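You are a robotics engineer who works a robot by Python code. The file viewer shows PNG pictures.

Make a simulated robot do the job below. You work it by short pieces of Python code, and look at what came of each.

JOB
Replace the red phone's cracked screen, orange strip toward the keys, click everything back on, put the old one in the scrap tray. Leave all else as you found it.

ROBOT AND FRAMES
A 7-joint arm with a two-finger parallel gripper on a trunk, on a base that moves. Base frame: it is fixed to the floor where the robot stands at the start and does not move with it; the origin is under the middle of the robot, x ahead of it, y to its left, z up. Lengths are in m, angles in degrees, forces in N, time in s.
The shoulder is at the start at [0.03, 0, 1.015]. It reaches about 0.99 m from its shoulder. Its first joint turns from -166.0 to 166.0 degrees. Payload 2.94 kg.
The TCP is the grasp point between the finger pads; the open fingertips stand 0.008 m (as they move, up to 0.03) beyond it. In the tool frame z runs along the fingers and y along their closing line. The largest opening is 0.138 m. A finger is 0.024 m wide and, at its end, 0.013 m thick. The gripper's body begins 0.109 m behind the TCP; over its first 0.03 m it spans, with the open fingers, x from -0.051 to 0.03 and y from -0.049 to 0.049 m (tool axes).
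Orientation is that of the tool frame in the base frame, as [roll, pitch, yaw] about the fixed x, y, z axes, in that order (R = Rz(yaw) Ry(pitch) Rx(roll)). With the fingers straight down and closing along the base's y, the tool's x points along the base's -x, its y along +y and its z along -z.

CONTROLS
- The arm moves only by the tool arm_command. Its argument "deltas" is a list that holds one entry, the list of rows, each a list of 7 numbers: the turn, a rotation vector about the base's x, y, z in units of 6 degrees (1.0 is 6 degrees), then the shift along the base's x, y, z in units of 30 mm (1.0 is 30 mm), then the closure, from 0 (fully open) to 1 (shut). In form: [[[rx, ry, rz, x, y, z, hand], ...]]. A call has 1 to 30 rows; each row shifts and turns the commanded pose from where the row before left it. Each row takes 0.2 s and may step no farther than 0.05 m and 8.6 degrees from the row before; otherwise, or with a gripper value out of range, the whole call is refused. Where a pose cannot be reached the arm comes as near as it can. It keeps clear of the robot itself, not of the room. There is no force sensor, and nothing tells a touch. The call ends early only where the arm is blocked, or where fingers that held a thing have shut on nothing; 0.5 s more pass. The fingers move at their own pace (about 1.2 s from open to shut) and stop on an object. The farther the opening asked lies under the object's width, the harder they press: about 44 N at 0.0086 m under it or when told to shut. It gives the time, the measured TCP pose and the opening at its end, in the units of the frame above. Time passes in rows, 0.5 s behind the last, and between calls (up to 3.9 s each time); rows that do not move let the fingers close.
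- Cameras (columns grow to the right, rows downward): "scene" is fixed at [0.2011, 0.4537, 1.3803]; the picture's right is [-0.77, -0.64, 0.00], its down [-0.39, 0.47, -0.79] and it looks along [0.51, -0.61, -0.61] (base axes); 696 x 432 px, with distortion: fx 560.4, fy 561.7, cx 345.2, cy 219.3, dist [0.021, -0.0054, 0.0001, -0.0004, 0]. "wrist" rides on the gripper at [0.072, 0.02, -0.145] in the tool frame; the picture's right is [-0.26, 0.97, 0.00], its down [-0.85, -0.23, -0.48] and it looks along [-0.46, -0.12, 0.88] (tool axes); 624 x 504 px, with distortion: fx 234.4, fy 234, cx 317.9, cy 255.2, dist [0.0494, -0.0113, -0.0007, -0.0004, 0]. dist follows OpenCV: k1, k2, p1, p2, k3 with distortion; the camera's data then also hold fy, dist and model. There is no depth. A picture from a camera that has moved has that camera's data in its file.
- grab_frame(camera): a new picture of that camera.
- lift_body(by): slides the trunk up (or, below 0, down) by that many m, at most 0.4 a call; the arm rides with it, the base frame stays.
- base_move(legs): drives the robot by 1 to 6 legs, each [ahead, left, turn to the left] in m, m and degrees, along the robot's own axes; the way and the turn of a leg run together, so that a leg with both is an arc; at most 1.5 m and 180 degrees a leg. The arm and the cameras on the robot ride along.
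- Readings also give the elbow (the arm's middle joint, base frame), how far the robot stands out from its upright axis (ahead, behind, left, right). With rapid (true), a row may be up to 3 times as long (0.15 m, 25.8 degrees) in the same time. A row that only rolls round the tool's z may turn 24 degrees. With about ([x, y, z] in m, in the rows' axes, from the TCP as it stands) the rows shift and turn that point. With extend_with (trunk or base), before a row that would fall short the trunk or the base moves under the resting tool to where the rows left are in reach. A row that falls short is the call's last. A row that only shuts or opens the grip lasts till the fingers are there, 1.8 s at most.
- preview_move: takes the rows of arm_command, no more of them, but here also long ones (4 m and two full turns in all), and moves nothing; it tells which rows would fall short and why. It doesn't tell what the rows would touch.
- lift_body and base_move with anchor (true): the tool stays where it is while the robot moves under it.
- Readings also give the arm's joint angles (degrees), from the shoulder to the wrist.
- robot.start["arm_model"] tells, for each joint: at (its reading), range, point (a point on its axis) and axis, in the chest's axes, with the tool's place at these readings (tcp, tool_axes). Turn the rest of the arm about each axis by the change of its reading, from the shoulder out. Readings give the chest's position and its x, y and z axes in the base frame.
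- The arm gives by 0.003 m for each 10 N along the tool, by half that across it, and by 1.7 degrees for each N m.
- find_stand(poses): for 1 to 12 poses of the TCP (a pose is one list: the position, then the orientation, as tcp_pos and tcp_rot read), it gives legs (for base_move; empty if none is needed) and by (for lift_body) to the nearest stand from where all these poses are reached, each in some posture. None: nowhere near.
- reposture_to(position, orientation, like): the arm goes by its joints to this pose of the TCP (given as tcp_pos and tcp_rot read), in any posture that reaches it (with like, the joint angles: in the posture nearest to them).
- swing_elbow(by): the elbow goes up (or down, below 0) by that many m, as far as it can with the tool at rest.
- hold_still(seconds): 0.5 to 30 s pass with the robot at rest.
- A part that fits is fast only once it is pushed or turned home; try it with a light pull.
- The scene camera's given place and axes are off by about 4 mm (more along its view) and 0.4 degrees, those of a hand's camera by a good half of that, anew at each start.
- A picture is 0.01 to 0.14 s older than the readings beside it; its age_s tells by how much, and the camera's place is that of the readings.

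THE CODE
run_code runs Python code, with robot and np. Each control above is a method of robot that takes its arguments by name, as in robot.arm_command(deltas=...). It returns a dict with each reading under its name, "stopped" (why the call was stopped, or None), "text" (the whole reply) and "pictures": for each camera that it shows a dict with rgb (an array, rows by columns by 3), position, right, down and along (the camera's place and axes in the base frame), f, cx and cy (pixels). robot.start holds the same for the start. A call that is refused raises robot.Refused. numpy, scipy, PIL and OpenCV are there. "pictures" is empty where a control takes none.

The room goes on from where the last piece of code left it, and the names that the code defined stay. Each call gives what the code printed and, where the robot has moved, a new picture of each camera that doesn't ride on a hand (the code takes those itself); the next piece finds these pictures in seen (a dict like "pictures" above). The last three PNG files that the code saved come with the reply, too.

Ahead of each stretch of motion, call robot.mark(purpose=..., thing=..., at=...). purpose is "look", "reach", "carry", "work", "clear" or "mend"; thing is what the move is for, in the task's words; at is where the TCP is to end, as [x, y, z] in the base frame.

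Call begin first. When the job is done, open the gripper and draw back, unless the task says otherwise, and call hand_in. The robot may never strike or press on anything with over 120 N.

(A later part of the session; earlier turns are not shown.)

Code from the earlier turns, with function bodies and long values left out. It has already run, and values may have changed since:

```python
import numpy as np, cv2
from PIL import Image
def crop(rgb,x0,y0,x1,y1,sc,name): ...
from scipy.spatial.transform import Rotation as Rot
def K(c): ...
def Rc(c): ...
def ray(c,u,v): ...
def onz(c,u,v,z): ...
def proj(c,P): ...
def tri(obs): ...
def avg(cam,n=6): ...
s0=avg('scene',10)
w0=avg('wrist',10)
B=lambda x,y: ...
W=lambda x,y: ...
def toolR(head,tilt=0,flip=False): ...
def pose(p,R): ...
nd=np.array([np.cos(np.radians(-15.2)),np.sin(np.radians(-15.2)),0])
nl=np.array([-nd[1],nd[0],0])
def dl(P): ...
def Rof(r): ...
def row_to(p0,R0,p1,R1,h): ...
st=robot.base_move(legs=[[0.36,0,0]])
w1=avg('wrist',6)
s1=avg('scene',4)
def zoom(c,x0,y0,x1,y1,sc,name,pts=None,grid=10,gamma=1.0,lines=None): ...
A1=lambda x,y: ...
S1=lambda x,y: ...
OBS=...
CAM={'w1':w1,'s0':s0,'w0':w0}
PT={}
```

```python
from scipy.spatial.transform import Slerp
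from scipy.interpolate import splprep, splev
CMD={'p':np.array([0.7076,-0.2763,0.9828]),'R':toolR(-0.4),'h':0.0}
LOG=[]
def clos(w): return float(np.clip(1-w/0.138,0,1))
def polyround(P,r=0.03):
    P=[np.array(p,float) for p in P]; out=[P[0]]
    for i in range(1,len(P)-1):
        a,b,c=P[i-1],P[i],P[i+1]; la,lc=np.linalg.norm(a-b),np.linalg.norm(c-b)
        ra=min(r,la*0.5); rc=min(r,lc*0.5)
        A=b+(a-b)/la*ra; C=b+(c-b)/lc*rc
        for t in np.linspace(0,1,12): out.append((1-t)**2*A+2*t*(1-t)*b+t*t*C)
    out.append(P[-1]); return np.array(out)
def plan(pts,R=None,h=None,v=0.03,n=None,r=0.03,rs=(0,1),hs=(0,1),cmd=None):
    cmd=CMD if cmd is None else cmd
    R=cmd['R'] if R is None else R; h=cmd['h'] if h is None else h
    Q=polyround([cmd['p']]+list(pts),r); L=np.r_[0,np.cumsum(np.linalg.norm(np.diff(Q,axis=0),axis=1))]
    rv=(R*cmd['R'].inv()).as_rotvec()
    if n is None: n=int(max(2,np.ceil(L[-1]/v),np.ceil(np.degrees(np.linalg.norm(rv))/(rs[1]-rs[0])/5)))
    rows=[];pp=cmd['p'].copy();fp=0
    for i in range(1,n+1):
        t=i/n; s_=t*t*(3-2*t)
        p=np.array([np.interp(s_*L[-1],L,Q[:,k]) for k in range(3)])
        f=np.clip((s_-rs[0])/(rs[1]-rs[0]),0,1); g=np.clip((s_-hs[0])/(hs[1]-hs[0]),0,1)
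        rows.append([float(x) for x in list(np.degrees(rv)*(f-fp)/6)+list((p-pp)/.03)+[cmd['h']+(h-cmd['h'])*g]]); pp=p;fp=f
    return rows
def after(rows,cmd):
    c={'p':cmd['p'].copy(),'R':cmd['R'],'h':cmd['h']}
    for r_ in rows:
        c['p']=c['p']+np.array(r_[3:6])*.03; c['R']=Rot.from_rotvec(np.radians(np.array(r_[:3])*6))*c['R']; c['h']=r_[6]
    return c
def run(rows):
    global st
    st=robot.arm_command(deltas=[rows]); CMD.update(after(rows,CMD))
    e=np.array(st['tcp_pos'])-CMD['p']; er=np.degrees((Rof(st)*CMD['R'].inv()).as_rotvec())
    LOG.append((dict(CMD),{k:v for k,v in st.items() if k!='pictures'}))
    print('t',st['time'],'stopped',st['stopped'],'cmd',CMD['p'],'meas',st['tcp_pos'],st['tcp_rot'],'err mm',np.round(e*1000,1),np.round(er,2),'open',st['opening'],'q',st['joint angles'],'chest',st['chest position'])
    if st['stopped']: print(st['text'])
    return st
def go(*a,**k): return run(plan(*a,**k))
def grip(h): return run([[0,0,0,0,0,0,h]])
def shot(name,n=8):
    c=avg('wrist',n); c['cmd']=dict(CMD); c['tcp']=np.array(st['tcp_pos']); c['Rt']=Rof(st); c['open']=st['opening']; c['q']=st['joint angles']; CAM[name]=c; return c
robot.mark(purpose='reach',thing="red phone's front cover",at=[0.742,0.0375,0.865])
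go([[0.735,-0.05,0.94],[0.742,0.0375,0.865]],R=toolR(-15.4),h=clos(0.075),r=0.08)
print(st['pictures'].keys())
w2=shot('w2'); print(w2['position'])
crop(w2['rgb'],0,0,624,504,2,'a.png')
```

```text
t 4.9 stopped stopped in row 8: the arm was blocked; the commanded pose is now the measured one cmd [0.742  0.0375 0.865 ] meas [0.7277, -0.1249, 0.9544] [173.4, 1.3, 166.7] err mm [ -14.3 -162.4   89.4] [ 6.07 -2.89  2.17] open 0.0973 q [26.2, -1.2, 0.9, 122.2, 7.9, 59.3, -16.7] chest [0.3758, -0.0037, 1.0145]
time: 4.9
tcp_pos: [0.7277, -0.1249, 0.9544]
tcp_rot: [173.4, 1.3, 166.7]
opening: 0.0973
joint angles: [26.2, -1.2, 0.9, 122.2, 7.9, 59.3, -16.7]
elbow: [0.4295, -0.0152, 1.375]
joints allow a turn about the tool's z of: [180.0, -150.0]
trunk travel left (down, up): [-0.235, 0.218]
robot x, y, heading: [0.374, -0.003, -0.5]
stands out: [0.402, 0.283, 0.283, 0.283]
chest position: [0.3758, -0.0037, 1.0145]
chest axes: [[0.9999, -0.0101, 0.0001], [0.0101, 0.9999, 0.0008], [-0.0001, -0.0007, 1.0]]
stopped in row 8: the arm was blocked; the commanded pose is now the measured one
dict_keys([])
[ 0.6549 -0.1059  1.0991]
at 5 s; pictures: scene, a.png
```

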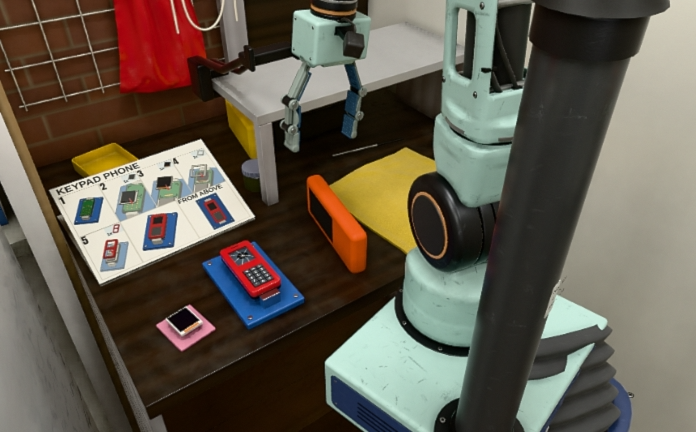

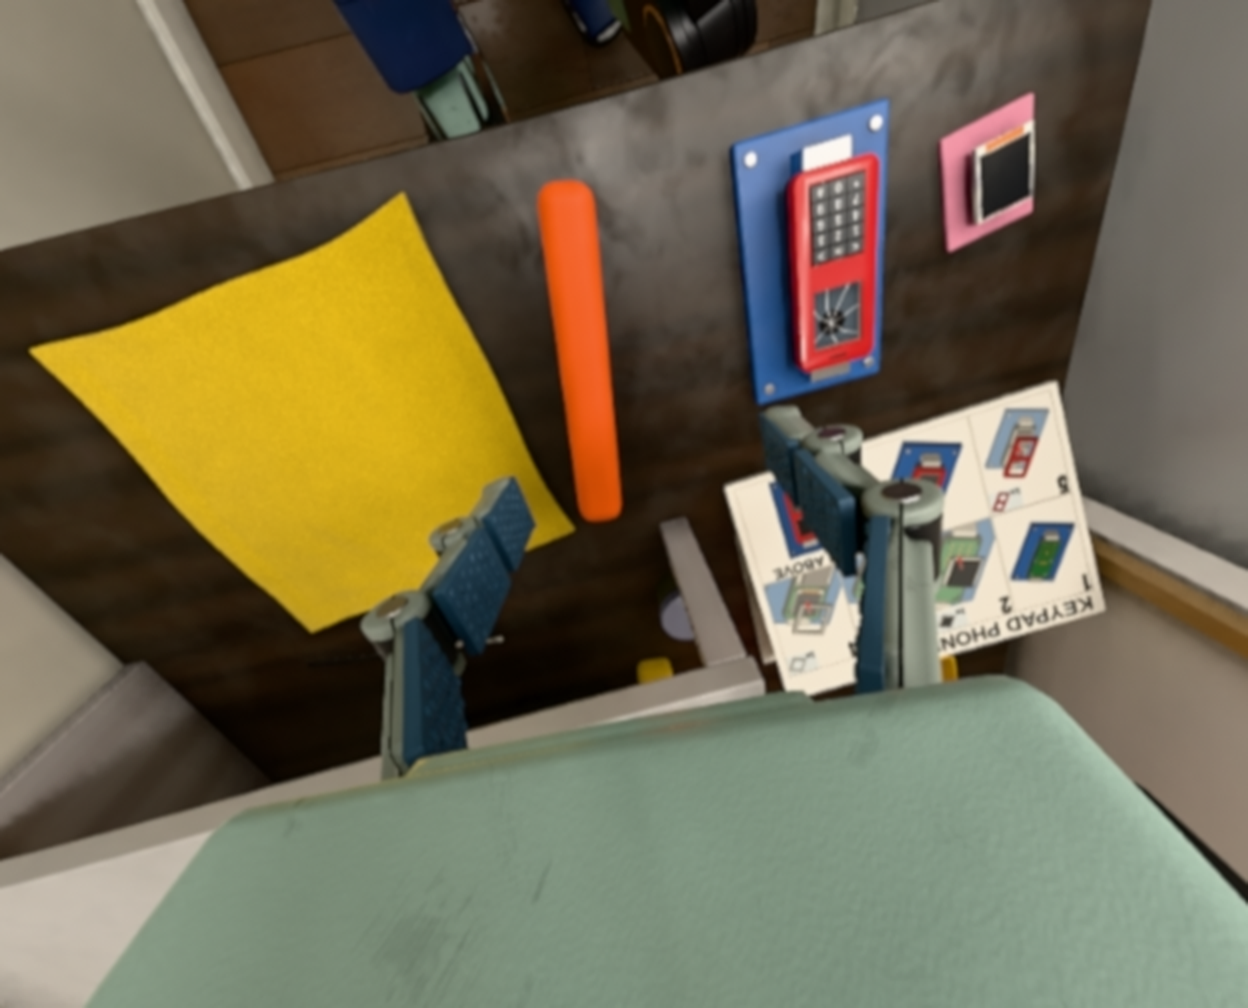

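```python
CMD.update(p=np.array(st['tcp_pos']),R=Rof(st),h=clos(st['opening']))
s2=avg('scene',8)
a=np.vstack([s0['rgb'][:140,150:450],s1['rgb'][:140,150:450],s2['rgb'][:140,150:450]])
crop((255*(a/255.)**.6).astype(np.uint8),0,0,300,420,3.3,'a.png')
zoom(w1,480,280,624,504,4,'b.png',gamma=.6)
zoom(w2,480,280,624,504,4,'c.png',gamma=.6)
for z in (.875,.9): print(onz(s0,478,425,z))
```

```text
[0.3045 0.121  0.875 ]
[0.2994 0.1375 0.9   ]
at 5 s; pictures: a.png, b.png, c.png
```

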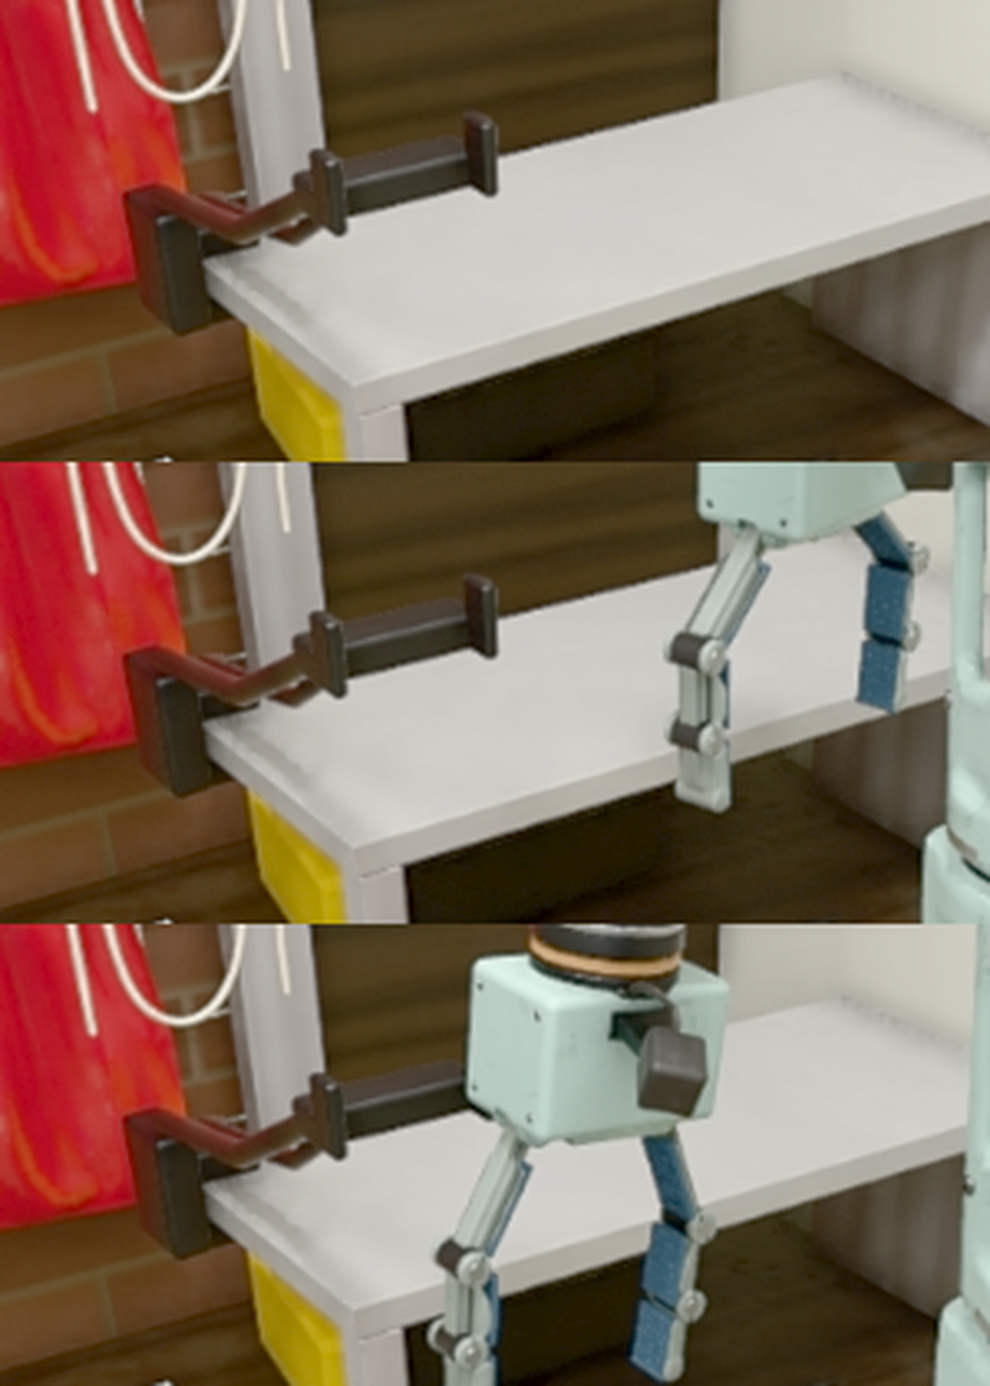

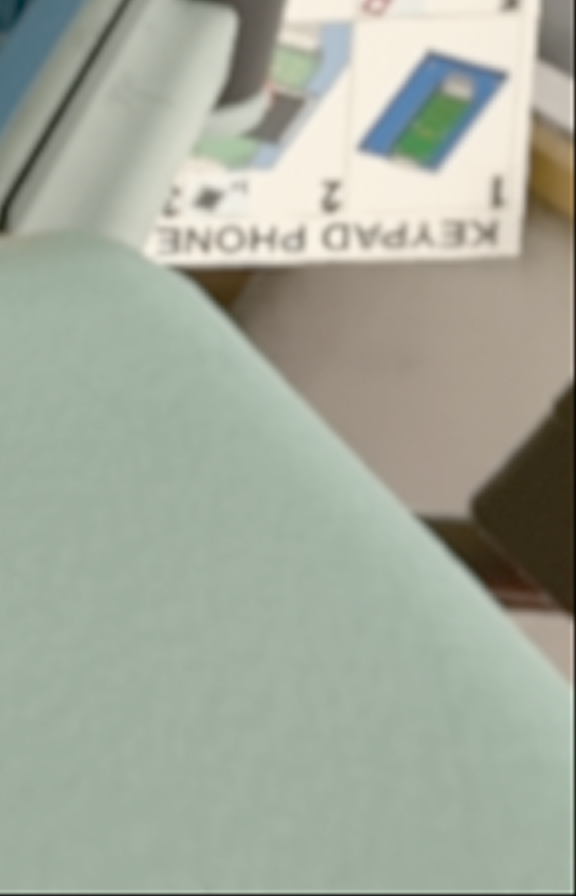

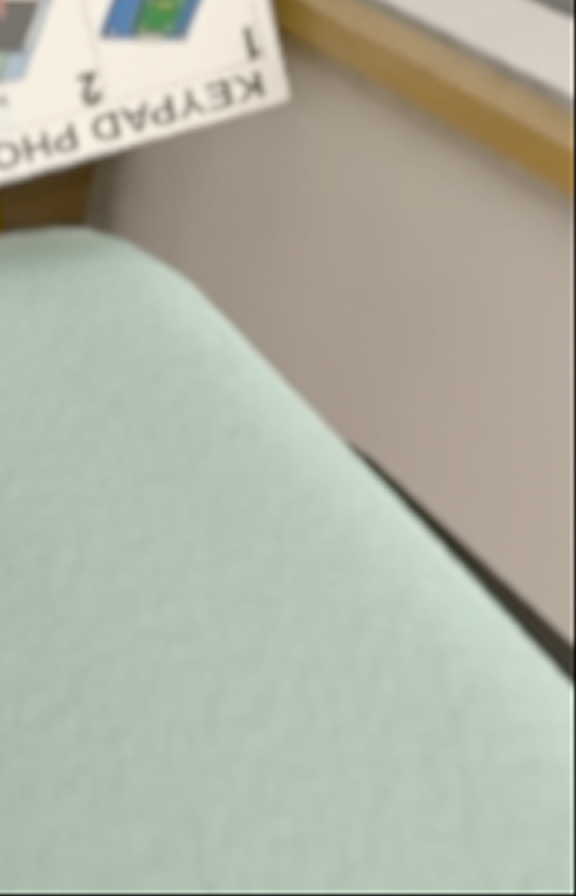

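```python
for n,uv in [('Rjaw bot',(150+495/3.3,193/3.3)),('Rjaw bot2',(150+485/3.3,197/3.3)),('Ljaw bot',(150+340/3.3,235/3.3)),('Rjaw top',(150+495/3.3,125/3.3)),('clamp',(150+180/3.3,335/3.3))]:
    P,e=tri([(s0,*uv),(w1,597.5,407.5)]);print(n,P,dl(P),e, proj(w2,P))
zoom(s0,175,20,320,115,8,'a.png',gamma=.5)
zoom(w0,440,250,624,504,4,'b.png',gamma=.6)
```

```text
Rjaw bot [ 0.7967 -0.1517  1.0512] [0.809 0.063 1.051] [array([-0.8, -2.6]), array([-5.8, -9.2])] [[363.5842 479.897 ]]
Rjaw bot2 [ 0.8008 -0.149   1.0491] [0.812 0.066 1.049] [array([-0.9, -2.7]), array([-5.9, -9.3])] [[370.6842 475.2084]]
Ljaw bot [ 0.8619 -0.1108  1.0239] [0.861 0.119 1.024] [array([-0.4, -1.2]), array([-2. , -3.1])] [[444.4011 437.7703]]
Rjaw top [ 0.7945 -0.1575  1.0678] [0.808 0.056 1.068] [array([2.2, 6.7]), array([17.6, 26.3])] [[360.5778 538.2959]]
clamp [ 0.936  -0.0596  0.9788] [0.919 0.188 0.979] [array([-2.8, -7.4]), array([ -9.2, -15. ])] [[485.8726 395.4127]]
at 5 s; pictures: a.png, b.png
```

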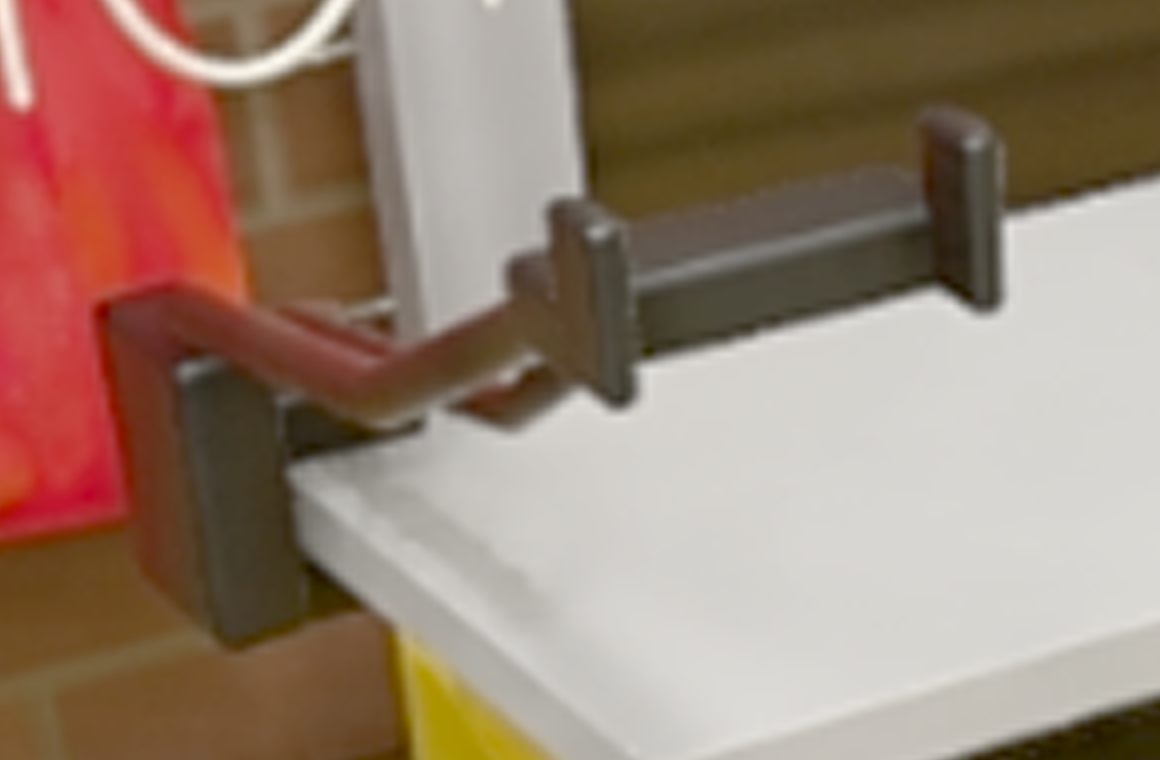

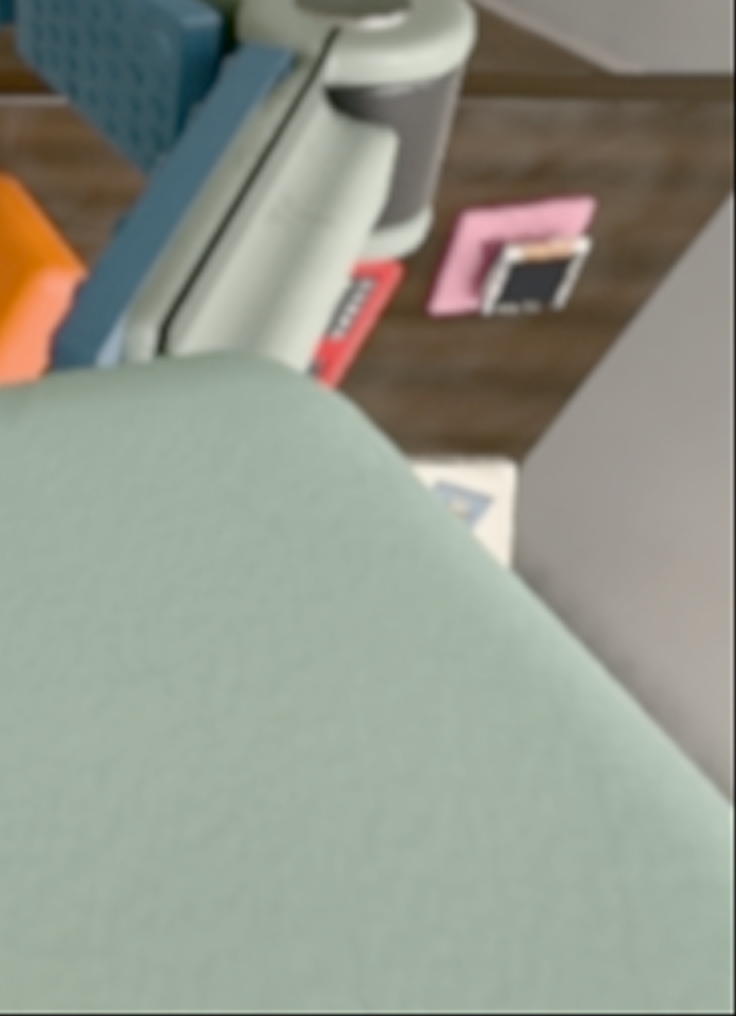

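```python
Z=lambda x,y:(175+x/8,20+y/8)
P,e=tri([(s0,*Z(950,272)),(w1,597.5,407.5)]);print(dl(P),e)
zb=P[2]
for n,uv,z in [('Rjaw front bot',Z(1000,308),zb),('Ljaw front bot',Z(612,408),zb),('Ljaw back',Z(560,365),zb),('Ljaw top',Z(590,235),zb+.037),('bar',Z(505,262),zb+.027),('elbow',Z(380,410),1.0),('elbow',Z(380,410),.96),('elbow',Z(380,410),1.04),('clamp',Z(180,370),.95),('clamp',Z(95,305),.95),('shelf',Z(290,470),.915)]:
    print(n,dl(onz(s0,*uv,z)))
def inrobot(c,x,y,h):
    R=Rot.from_euler('z',-h,degrees=True); d=dict(c); d['position']=R.apply(c['position']-[x,y,0])
    for k in('right','down','along'): d[k]=R.apply(c[k])
    return d
w2r=inrobot(w2,.374,-.003,-.5)
print('knee ring',tri([(w0,454.5,28),(w2r,328,20)]))
print('knee outer',tri([(w0,510,9),(w2r,378,8)]))
# vertical posts on the left
def vline(obs):
    A=[];b=[]
    for c,u,v in obs:
        o,d=ray(c,u,v);n=np.array([-d[1],d[0]]);n/=np.linalg.norm(n);A.append(n);b.append(n@o[:2])
    return dl(np.r_[np.linalg.lstsq(np.array(A),np.array(b),rcond=None)[0],0])
print('wood post',vline([(s0,2,86),(w2,620,326),(w1,620,333)]))
print('card',[dl(tri(o)[0]) for o in ([(s0,48.5,189),(w2,552.5,305),(w1,610,344)],[(s0,100,284),(w2,528,190),(w1,619,228)],[(s0,255,218),(w2,362,243)])])
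print('orange',[dl(tri(o)[0]) for o in ([(s0,358,236),(w2,283,93),(w1,462,67)],[(s0,313,176),(w2,300,258),(w1,402,232)])])
```

```text
[0.815 0.068 1.053] [array([0.1, 0.4]), array([0.9, 1.3])]
Rjaw front bot [0.796 0.069 1.053]
Ljaw front bot [0.795 0.152 1.053]
Ljaw back [0.819 0.151 1.053]
Ljaw top [0.784 0.158 1.09 ]
bar [0.805 0.165 1.08 ]
elbow [0.938 0.138 1.   ]
elbow [1.029 0.101 0.96 ]
elbow [0.847 0.175 1.04 ]
clamp [1.101 0.121 0.95 ]
clamp [1.152 0.122 0.95 ]
shelf [1.109 0.095 0.915]
knee ring (array([0.163 , 0.0745, 0.4448]), [array([ 0.7, -2.7]), array([0.4, 2.8])])
knee outer (array([0.181 , 0.1696, 0.4608]), [array([-1.3,  7.1]), array([-1.4, -7. ])])
wood post [1.012 0.456 0.   ]
card [array([1.037, 0.445, 0.817]), array([0.843, 0.434, 0.738]), array([0.856, 0.147, 0.742])]
orange [array([0.63 , 0.074, 0.813]), array([0.813, 0.042, 0.817])]
at 5 s; pictures: none, as the robot has not moved
```

```python
def DL(d,l,z): return d*nd+l*nl+np.array([0,0,z])
def run(rows):
    global st
    st=robot.arm_command(deltas=[rows]); CMD.update(after(rows,CMD))
    e=np.array(st['tcp_pos'])-CMD['p']; er=np.degrees((Rof(st)*CMD['R'].inv()).as_rotvec())
    LOG.append((dict(CMD),{k:v for k,v in st.items() if k!='pictures'}))
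    print('t',st['time'],'stopped',st['stopped'],'cmd',CMD['p'],'meas',st['tcp_pos'],st['tcp_rot'],'err mm',np.round(e*1000,1),np.round(er,2),'open',st['opening'],'q',st['joint angles'],'chest',st['chest position'])
    if st['stopped']:
        print(st['text']); CMD.update(p=np.array(st['tcp_pos']),R=Rof(st)); raise RuntimeError('stopped')
    return st
tg=DL(.665,.10,.92)
robot.mark(purpose='mend',thing='hand clear of the holder on the shelf',at=list(tg))
go([DL(.675,.058,.95),tg],R=toolR(-15.4),h=clos(.075),v=.017,rs=(.3,1))
robot.mark(purpose='reach',thing="red phone's front cover",at=list(tg+0.11*nl))
st=robot.base_move(legs=[[0.026,0.107,0]]); print(st['text'])
CMD.update(p=np.array(st['tcp_pos']),R=Rof(st)); print(dl(CMD['p']))
w3=shot('w3'); crop(w3['rgb'],0,0,624,504,2,'a.png')
```

```text
t 7.7 stopped None cmd [ 0.668  -0.0779  0.92  ] meas [0.6676, -0.0793, 0.9206] [-178.7, 0.2, 165.1] err mm [-0.4 -1.4  0.6] [-1.31  0.15  0.5 ] open 0.076 q [-15.5, -10.9, -27.1, 136.6, -7.8, 53.3, 7.9] chest [0.3759, -0.0032, 1.0146]
time: 10.1
tcp_pos: [0.6968, 0.0286, 0.9208]
tcp_rot: [-178.9, 0.2, 165.2]
opening: 0.076
joint angles: [-22.7, -11.7, -33.5, 136.6, -9.4, 53.4, 9.7]
elbow: [0.3986, 0.0667, 1.3739]
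trunk travel left (down, up): [-0.235, 0.218]
robot x, y, heading: [0.4056, 0.1012, -0.6]
stands out: [0.348, 0.283, 0.283, 0.283]
chest position: [0.4016, 0.1037, 1.0154]
chest axes: [[1.0, -0.0079, 0.0001], [0.0079, 1.0, 0.0002], [-0.0001, -0.0002, 1.0]]
[0.665 0.21  0.921]
at 10 s; pictures: scene, a.png
```

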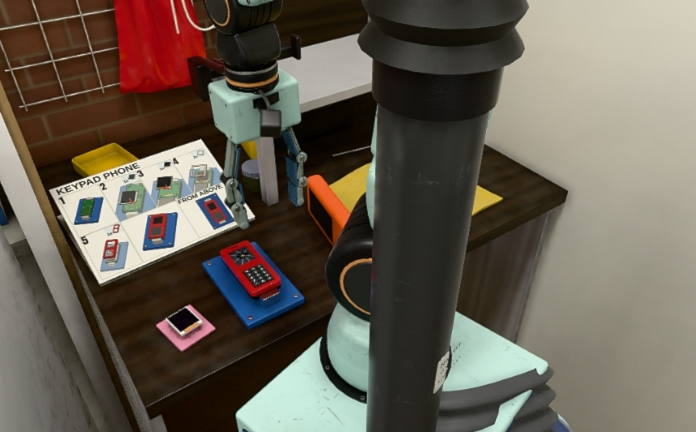

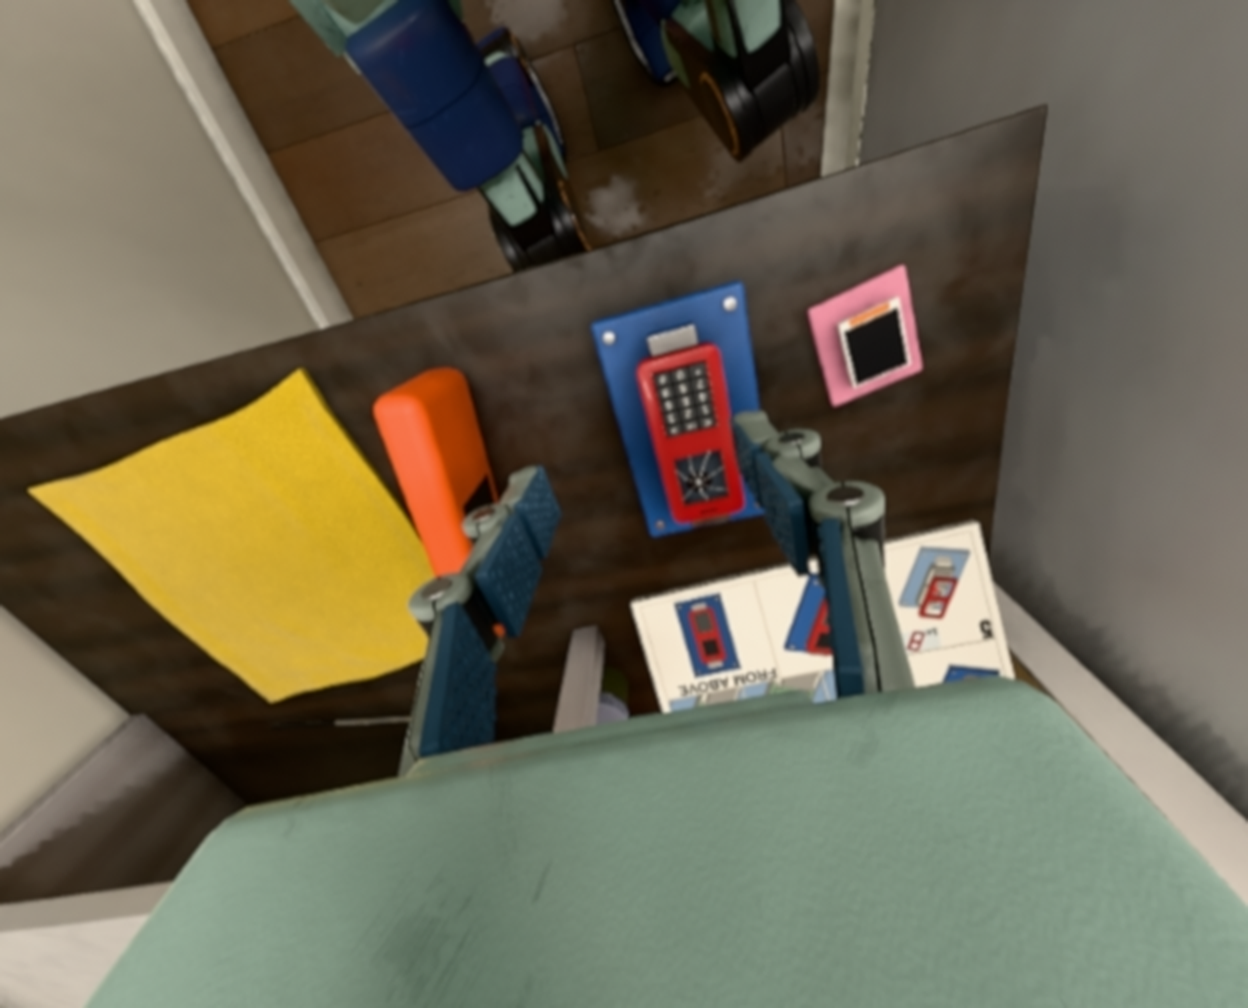

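```python
def ortho(c,d0,d1,l0,l1,z,res,name=None,gamma=1,grid=None,polys=None):
    # picture: up = +d, right = -l
    H=int(round((d1-d0)/res));Wd=int(round((l1-l0)/res))
    dd,ll=np.meshgrid(d1-np.arange(H)*res,l1-np.arange(Wd)*res,indexing='ij')
    P=dd[...,None]*nd+ll[...,None]*nl+np.array([0,0,z])
    uv=fproj(c,P.reshape(-1,3)).reshape(H,Wd,2).astype(np.float32)
    rgb=c['rgb'] if gamma==1 else (255*(c['rgb']/255.)**gamma).astype(np.uint8)
    im=cv2.remap(rgb,uv[...,0],uv[...,1],cv2.INTER_CUBIC)
    if grid:
        for d in np.arange(np.ceil(d0/grid)*grid,d1,grid):
            y=int(round((d1-d)/res)); im[min(y,H-1),::4]=(0,255,255); cv2.putText(im,'%.3f'%d,(2,y-2),0,.4,(255,255,0))
        for l in np.arange(np.ceil(l0/grid)*grid,l1,grid):
            x=int(round((l1-l)/res)); im[::4,min(x,Wd-1)]=(0,255,255); cv2.putText(im,'%.3f'%l,(x+2,12),0,.4,(255,255,0))
    if name: Image.fromarray(im).save(name)
    return im
def fproj(c,P):
    X=(np.atleast_2d(P)-c['position'])@Rc(c); x=X[:,0]/X[:,2];y=X[:,1]/X[:,2];k1,k2,p1,p2,k3=c['dist'];r=x*x+y*y;f=1+k1*r+k2*r*r
    return np.c_[c['f']*(x*f+2*p1*x*y+p2*(r+2*x*x))+c['cx'],c['fy']*(y*f+p1*(r+2*y*y)+2*p2*x*y)+c['cy']]
ortho(w3,.55,.90,0.02,.48,.735,.0004,'b.png',grid=.02,gamma=.7)
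robot.mark(purpose='reach',thing="red phone's front cover",at=[0.742,0.0375,0.80])
go([DL(.70,.231,.87),DL(.706,.231,.835)],R=toolR(-15.4),v=.017)
w4=shot('w4'); print(w4['position'])
zoom(w4,200,90,460,340,4.5,'a.png')
```

```text
t 11.7 stopped None cmd [0.7419 0.0378 0.835 ] meas [0.7406, 0.0376, 0.8345] [180.0, -0.2, 164.8] err mm [-1.3 -0.2 -0.5] [0.05 0.19 0.2 ] open 0.076 q [-21.0, 9.1, -34.6, 136.1, 8.7, 36.9, -5.5] chest [0.4016, 0.1041, 1.0154]
[0.6764 0.075  0.9808]
at 12 s; pictures: scene, b.png, a.png
```

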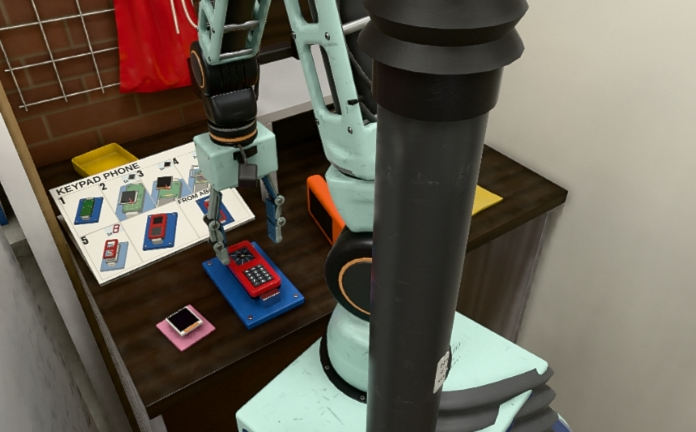

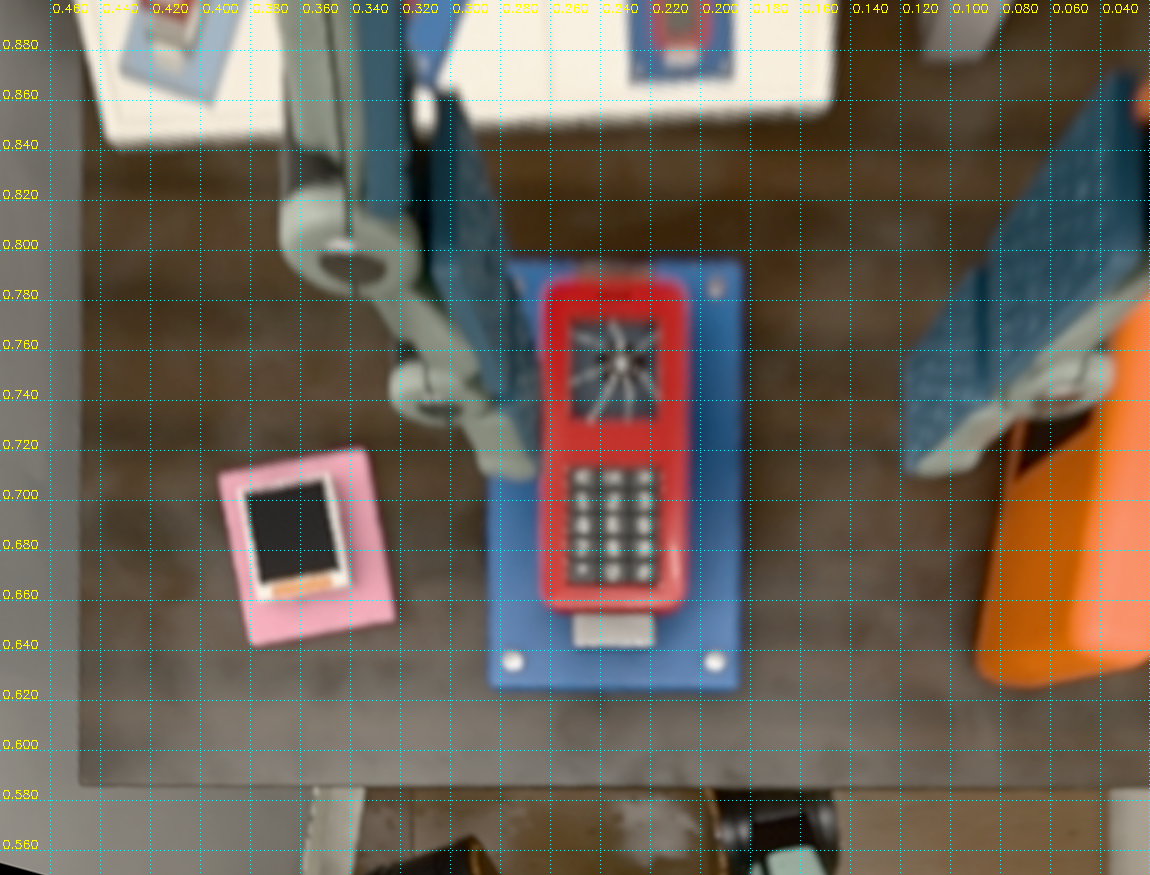

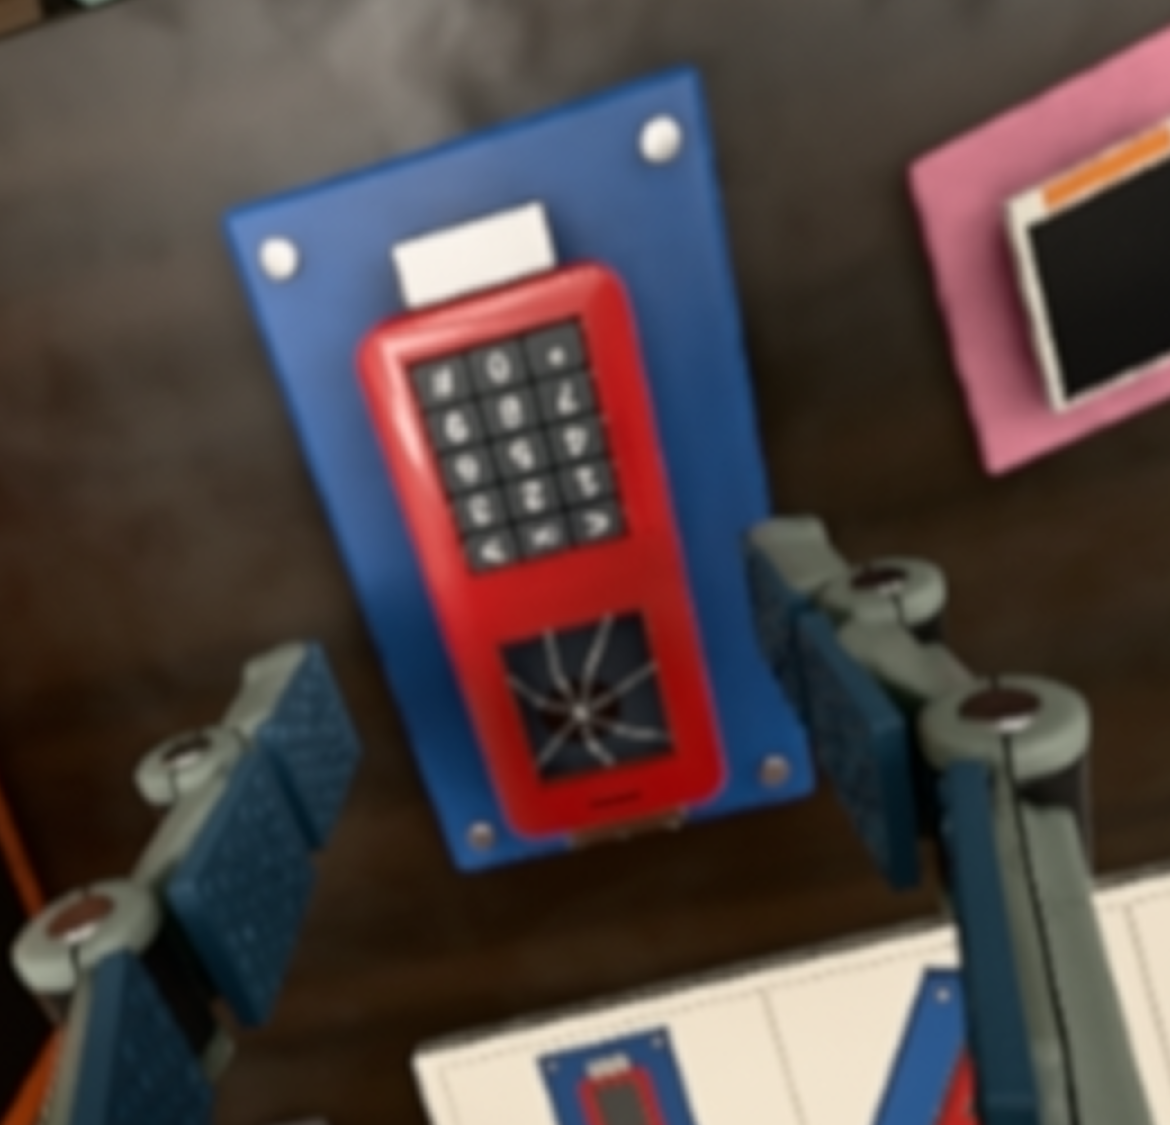

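```python
zoom(w2,355,40,525,210,6,'a.png')
zoom(w3,290,125,470,275,6,'b.png')
zoom(w4,235,190,415,330,7,'c.png',gamma=.6)
```

```text
at 12 s; pictures: a.png, b.png, c.png
```

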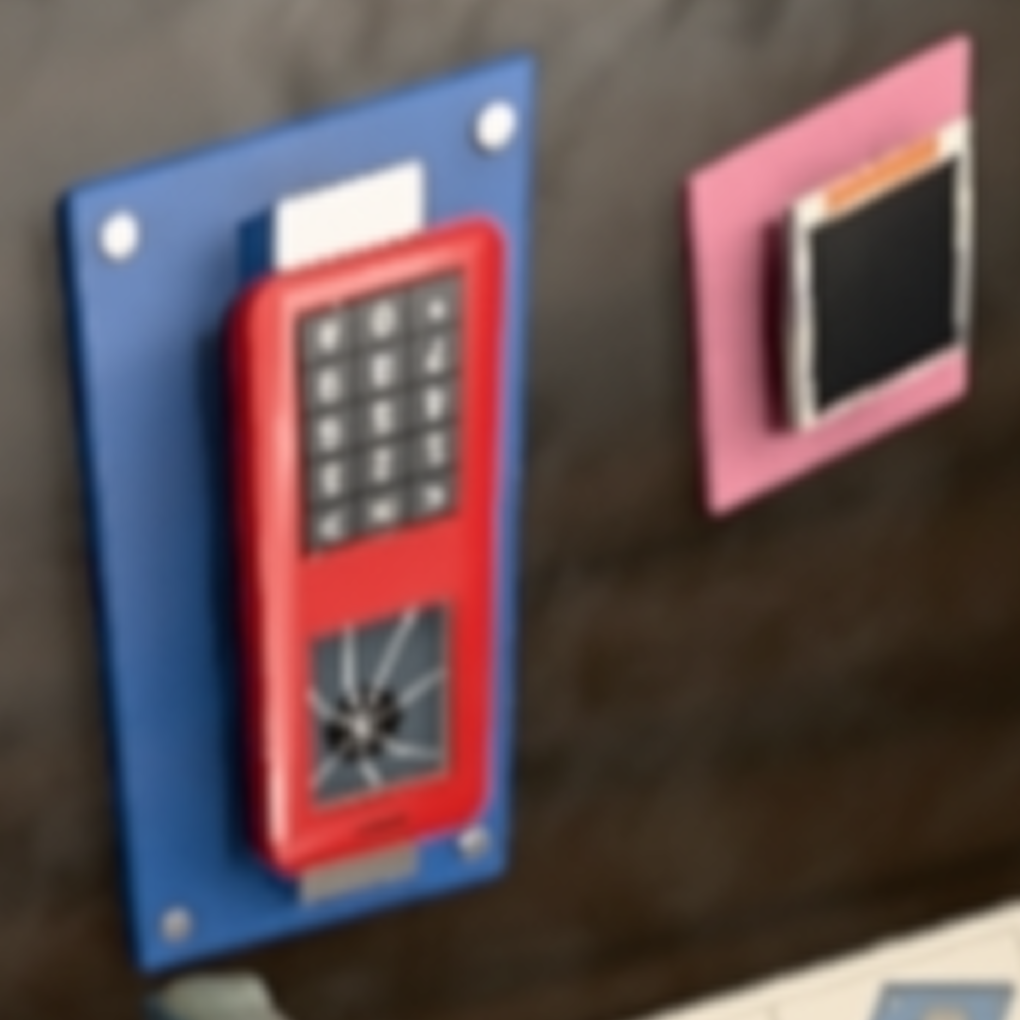

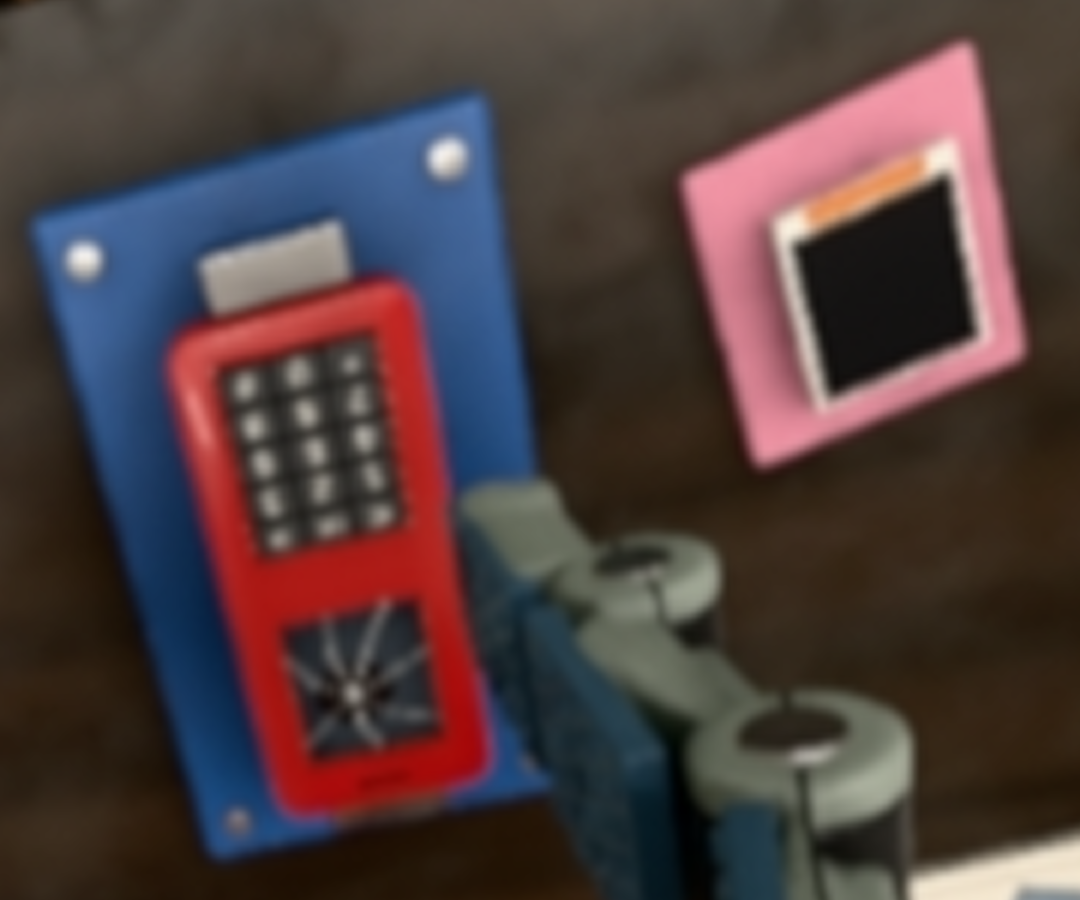

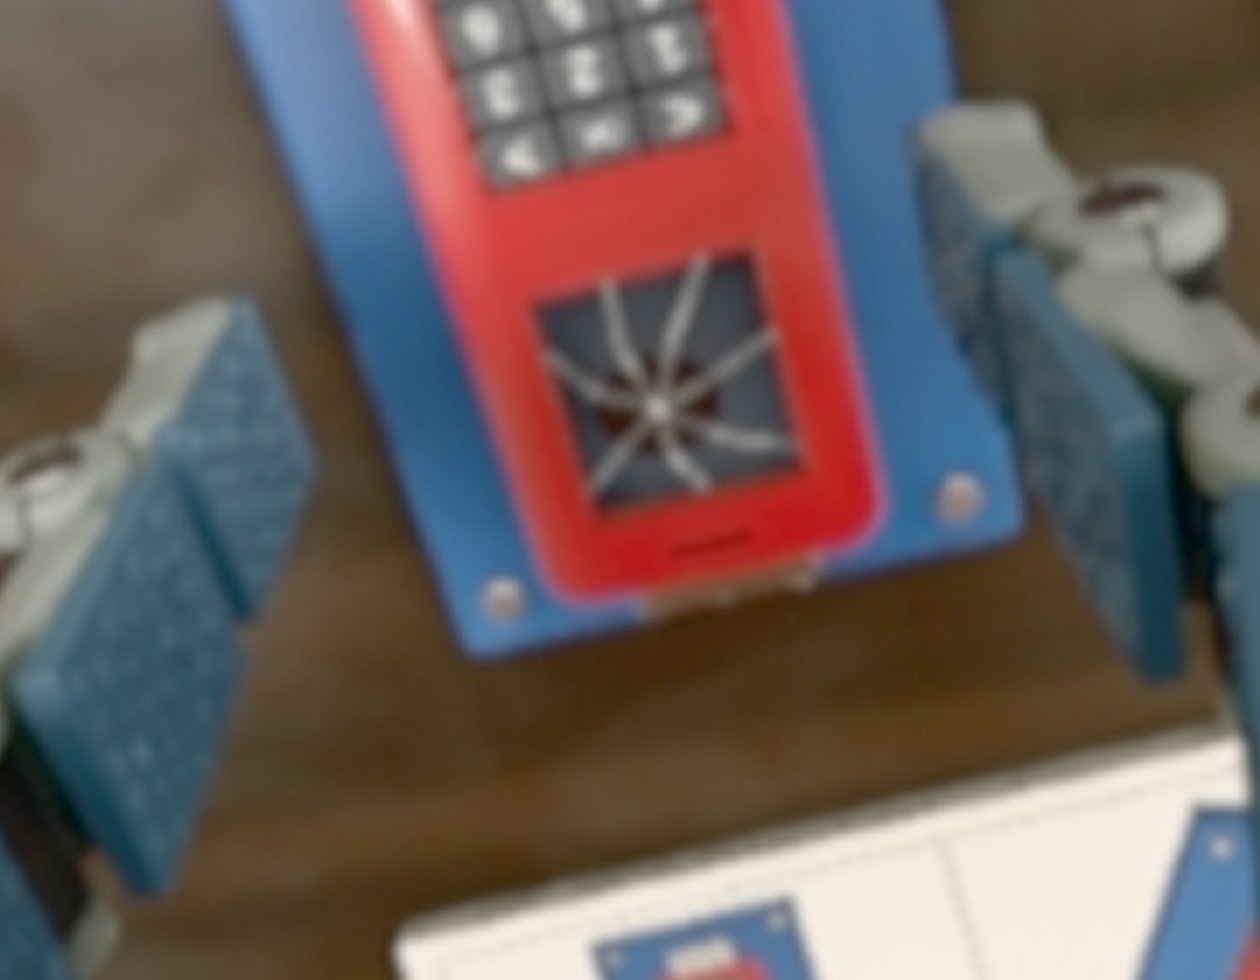

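```python
from scipy.optimize import least_squares
A2=lambda x,y:(355+x/6,40+y/6); A3=lambda x,y:(290+x/6,125+y/6); A4=lambda x,y:(200+x/4.5,90+y/4.5); C4=lambda x,y:(235+x/7,190+y/7)
def add(cam,f,**kw):
    for k,v in kw.items():
        OBS[k]=[o for o in OBS.get(k,[]) if o[0]!=cam]+[(cam,f(*v))]
add('w1',A1,scrFR=(126,945),blkR=(630,148),blkL=(807,145),pkNR=(1010,257),pkFR=(883,641))
add('w2',A2,scrNR=(120,236),scrNL=(496,126),scrFL=(474,842),scrFR=(177,925),kNR=(296,312),kNL=(464,268),kFL=(459,516),kFR=(302,561),sNR=(307,640),sNL=(452,597),sFL=(448,770),sFR=(311,810),crack=(362,722),blkR=(276,203),blkL=(421,160),pkNR=(688,178),pkNL=(970,30),pkFR=(710,520),pkFL=(967,390),nNR=(813,229),nNL=(958,153),nFL=(954,344),nFR=(818,413))
add('w3',A3,scrNR=(85,260),scrNL=(447,158),scrFR=(238,821),kNR=(216,368),kNL=(378,328),kFL=(409,526),kFR=(259,562),sNR=(280,629),sNL=(421,595),sFL=(443,734),sFR=(309,766),crack=(353,693),blkR=(198,259),blkL=(341,219),pkNR=(680,177),pkNL=(970,37),pkFR=(757,472),pkFL=(1028,356),nNR=(793,243),nNL=(948,173),nFL=(980,336),nFR=(831,400))
add('w4',A4,scrNR=(278,258),scrNL=(660,139),kNR=(405,364),kNL=(584,313),blkR=(392,247),blkL=(542,201),pkNR=(908,168),pkFR=(990,478),nNR=(1027,229),nFR=(1068,401))
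add('w4',C4,scrFR=(503,598),scrFL=(959,498),kFL=(733,135),kFR=(490,194),sNR=(530,303),sNL=(756,249),sFL=(804,470),sFR=(596,518),crack=(658,407))
add('s0',B,pkNR=(457,653),pkNL=(250,788),pkFR=(298,503),pkFL=(94,632),nNR=(357,600),nNL=(243,672),nFL=(167,595),nFR=(278,525))
add('w0',W,pkNR=(450,268),pkNL=(715,240),pkFR=(382,472))
add('w1',lambda x,y:(x/2,y/2),clA=(345,174),clB=(731,114),clC=(736,482),clD=(464,513),cardNL=(1239,456),cardFL=(1221,688))
add('w2',lambda x,y:(x/2,y/2),clA=(28,349),clB=(403,191),clC=(576,531),clD=(311,633),cardNL=(1057,380),cardFL=(1105,610),cardNR=(724,486))
add('w3',lambda x,y:(x/2,y/2),clA=(26,489),clB=(303,368),clD=(272,702),cardNL=(978,521),cardNR=(631,601))
add('w0',lambda x,y:(x/2.2,y/2.2),clA=(593,650),clB=(866,623))
add('s0',lambda x,y:(x/2,y/2),clA=(1006,397),clB=(825,516),clD=(811,294),cardNL=(200,568),cardFL=(97,378),cardNR=(510,435))
Pm=np.array([0.072,0.02,-0.145])
Rm=Rot.from_matrix(np.array([CAM[k]['Rt'].as_matrix().T@Rc(CAM[k]) for k in('w2','w3','w4')])).mean().as_matrix(); print(Rm.T,[CAM[k]['Rt'].inv().apply(CAM[k]['position']-CAM[k]['tcp']) for k in ('w2','w3','w4')])
def mk(c,p,R):
    d=dict(c);d['position']=p;d['right'],d['down'],d['along']=R.T;return d
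ct=mk(w4,Pm,Rm)
def ony(c,u,v,y):
    o,d=ray(c,u,v); return o+d*(y-o[1])/d[1]
def onx(c,u,v,x):
    o,d=ray(c,u,v); return o+d*(x-o[0])/d[0]
for uv,y in [(C4(247,292),-.038),(C4(320,465),-.038),(C4(168,440),-.038),(C4(252,620),-.038),(C4(912,135),.038),(C4(935,310),.038),((499/2.2,558/2.2),-.069),((528/2.2,610/2.2),-.069),((912/2.2,452/2.2),.069),((914/2.2,512/2.2),.069),((514/2,476/2),-.0487),((535/2,525/2),-.0487)]:
    print(ony(ct,*uv,y),onx(ct,*uv,.011))
def ba(verbose=True):
    cams=sorted({c for o in OBS.values() for c,_ in o}); wc=[c for c in cams if c[0]=='w']; names=[k for k in OBS if len(OBS[k])>1]
    P0=np.array([tri([(CAM[c],*uv) for c,uv in OBS[k]])[0] for k in names])
    R0={c:Rc(CAM[c]) for c in cams}
    idx={c:[(i,uv) for i,k in enumerate(names) for cc,uv in OBS[k] if cc==c] for c in cams}
    def cs(x):
        o={'s0':mk(CAM['s0'],CAM['s0']['position']+R0['s0']@(x[0:3]*[.004,.004,.007]),R0['s0']@Rot.from_rotvec(x[3:6]*np.radians(.35)).as_matrix())}
        for j,c in enumerate(wc):
            y=x[12+6*j:18+6*j]
            o[c]=mk(CAM[c],CAM[c]['position']+R0[c]@(x[6:9]*.0017)+y[:3]*.0008,Rot.from_rotvec(y[3:]*np.radians(.12)).as_matrix()@R0[c]@Rot.from_rotvec(x[9:12]*np.radians(.2)).as_matrix())
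        return o
    n0=12+6*len(wc)
    def f(x):
        C=cs(x);P=P0+x[n0:].reshape(-1,3)*.001;r=[x[:n0]]
        for c in cams:
            ii=[i for i,_ in idx[c]]; sg=np.array([.8 if names[i][:2] in('cl','ca') else .35 for i in ii])[:,None]
            r.append(((fproj(C[c],P[ii])-[uv for _,uv in idx[c]])/sg).ravel())
        return np.concatenate(r)
    sol=least_squares(f,np.zeros(n0+P0.size),loss='soft_l1',f_scale=2); x=sol.x
    P=P0+x[n0:].reshape(-1,3)*.001
    if verbose:
        print('rms',np.sqrt(np.mean(sol.fun[n0:]**2)),'scene',x[:6],'mount',x[6:9]*1.7,x[9:12]*.2)
        for j,c in enumerate(wc): print(c,x[12+6*j:18+6*j])
    return cs(x),dict(zip(names,P)),x
def dl(P): return np.round([P@nd,P@nl,P[2]],4)
CC,PT,xb=ba()
for k in PT: print(k,dl(PT[k]))
```

```text
[[-0.2615  0.9652 -0.0006]
 [-0.8484 -0.2302 -0.4766]
 [-0.4602 -0.1241  0.8791]] [array([ 0.0719,  0.0186, -0.1452]), array([ 0.0717,  0.0183, -0.1457]), array([ 0.0723,  0.0193, -0.146 ])]
[ 0.009  -0.038   0.0363] [ 0.011  -0.0361  0.0304]
[-0.0162 -0.038   0.0378] [ 0.011  -0.0201 -0.0186]
[ 0.0104 -0.038  -0.004 ] [ 0.011  -0.0374 -0.0054]
[-0.0121 -0.038  -0.003 ] [ 0.011  -0.0221 -0.042 ]
[0.0178 0.038  0.0068] [0.011  0.0403 0.0258]
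[-0.0039  0.038   0.0137] [ 0.011   0.0345 -0.0175]
[ 0.0084 -0.069   0.0137] [ 0.011  -0.0653  0.0071]
[-0.0149 -0.069   0.0149] [ 0.011  -0.0425 -0.0327]
[0.0122 0.069  0.0057] [0.011  0.07   0.0087]
[-0.0086  0.069   0.0079] [ 0.011   0.0571 -0.0294]
[ 0.0084 -0.0487  0.0309] [ 0.011  -0.0459  0.0238]
[-0.0154 -0.0487  0.0305] [ 0.011  -0.0279 -0.0225]
rms 0.5897029111308797 scene [ 0.1758  0.6325  0.7472 -1.2015 -0.4113  0.5248] mount [-0.332  -0.2793 -0.4693] [-0.0646 -0.0034  0.1681]
w0 [ 0.4305 -0.1626  0.3784 -0.0978 -0.7233 -0.2498]
w1 [-0.3034 -0.6617  0.141  -0.8432  0.7139 -0.2684]
w2 [ 0.389   0.6056 -0.0653  0.9874 -1.0078 -0.6882]
w3 [-0.1019  0.6075 -0.0906  0.2987  0.2941  0.7546]
w4 [-0.3741 -0.3616 -0.2135 -0.1826  0.2315 -0.0171]
scrNR [0.6346 0.1954 0.7393]
scrNL [0.6348 0.2754 0.7395]
scrFL [0.7829 0.275  0.7389]
kNR [0.6571 0.2184 0.7701]
kNL [0.6576 0.2525 0.7698]
kFL [0.7008 0.2516 0.7709]
kFR [0.7004 0.2184 0.7704]
sNR [0.7172 0.2191 0.7696]
sNL [0.7172 0.2512 0.7697]
sFL [0.7537 0.2507 0.7694]
sFR [0.7539 0.2187 0.769 ]
crack [0.7388 0.2323 0.7666]
scrFR [0.7822 0.1948 0.739 ]
blkR [0.6381 0.2206 0.7572]
blkL [0.6382 0.2502 0.7577]
pkNR [0.6535 0.3248 0.7285]
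pkFR [0.7231 0.3369 0.7302]
pkNL [0.6422 0.3831 0.7301]
pkFL [0.7114 0.3963 0.7302]
nNR [0.6693 0.3416 0.7453]
nNL [0.6639 0.373  0.7443]
nFL [0.6993 0.3794 0.7439]
nFR [0.7049 0.3483 0.7454]
clA [ 0.6343 -0.2788  0.7288]
clB [ 0.6032 -0.0185  0.7284]
clC [0.8659 0.0108 0.732 ]
clD [ 0.8988 -0.2503  0.728 ]
cardNL [0.8454 0.439  0.7332]
cardFL [1.0407 0.4485 0.8125]
cardNR [0.8616 0.1492 0.7296]
at 12 s; pictures: none, as the robot has not moved
```

```python
zoom(w1,110,235,260,380,7,'a.png',gamma=.6)
zoom(w1,405,185,570,330,7,'b.png',gamma=.6)
zoom(w2,170,190,480,340,4.5,'c.png',gamma=.6)
```

```text
at 12 s; pictures: a.png, b.png, c.png
```

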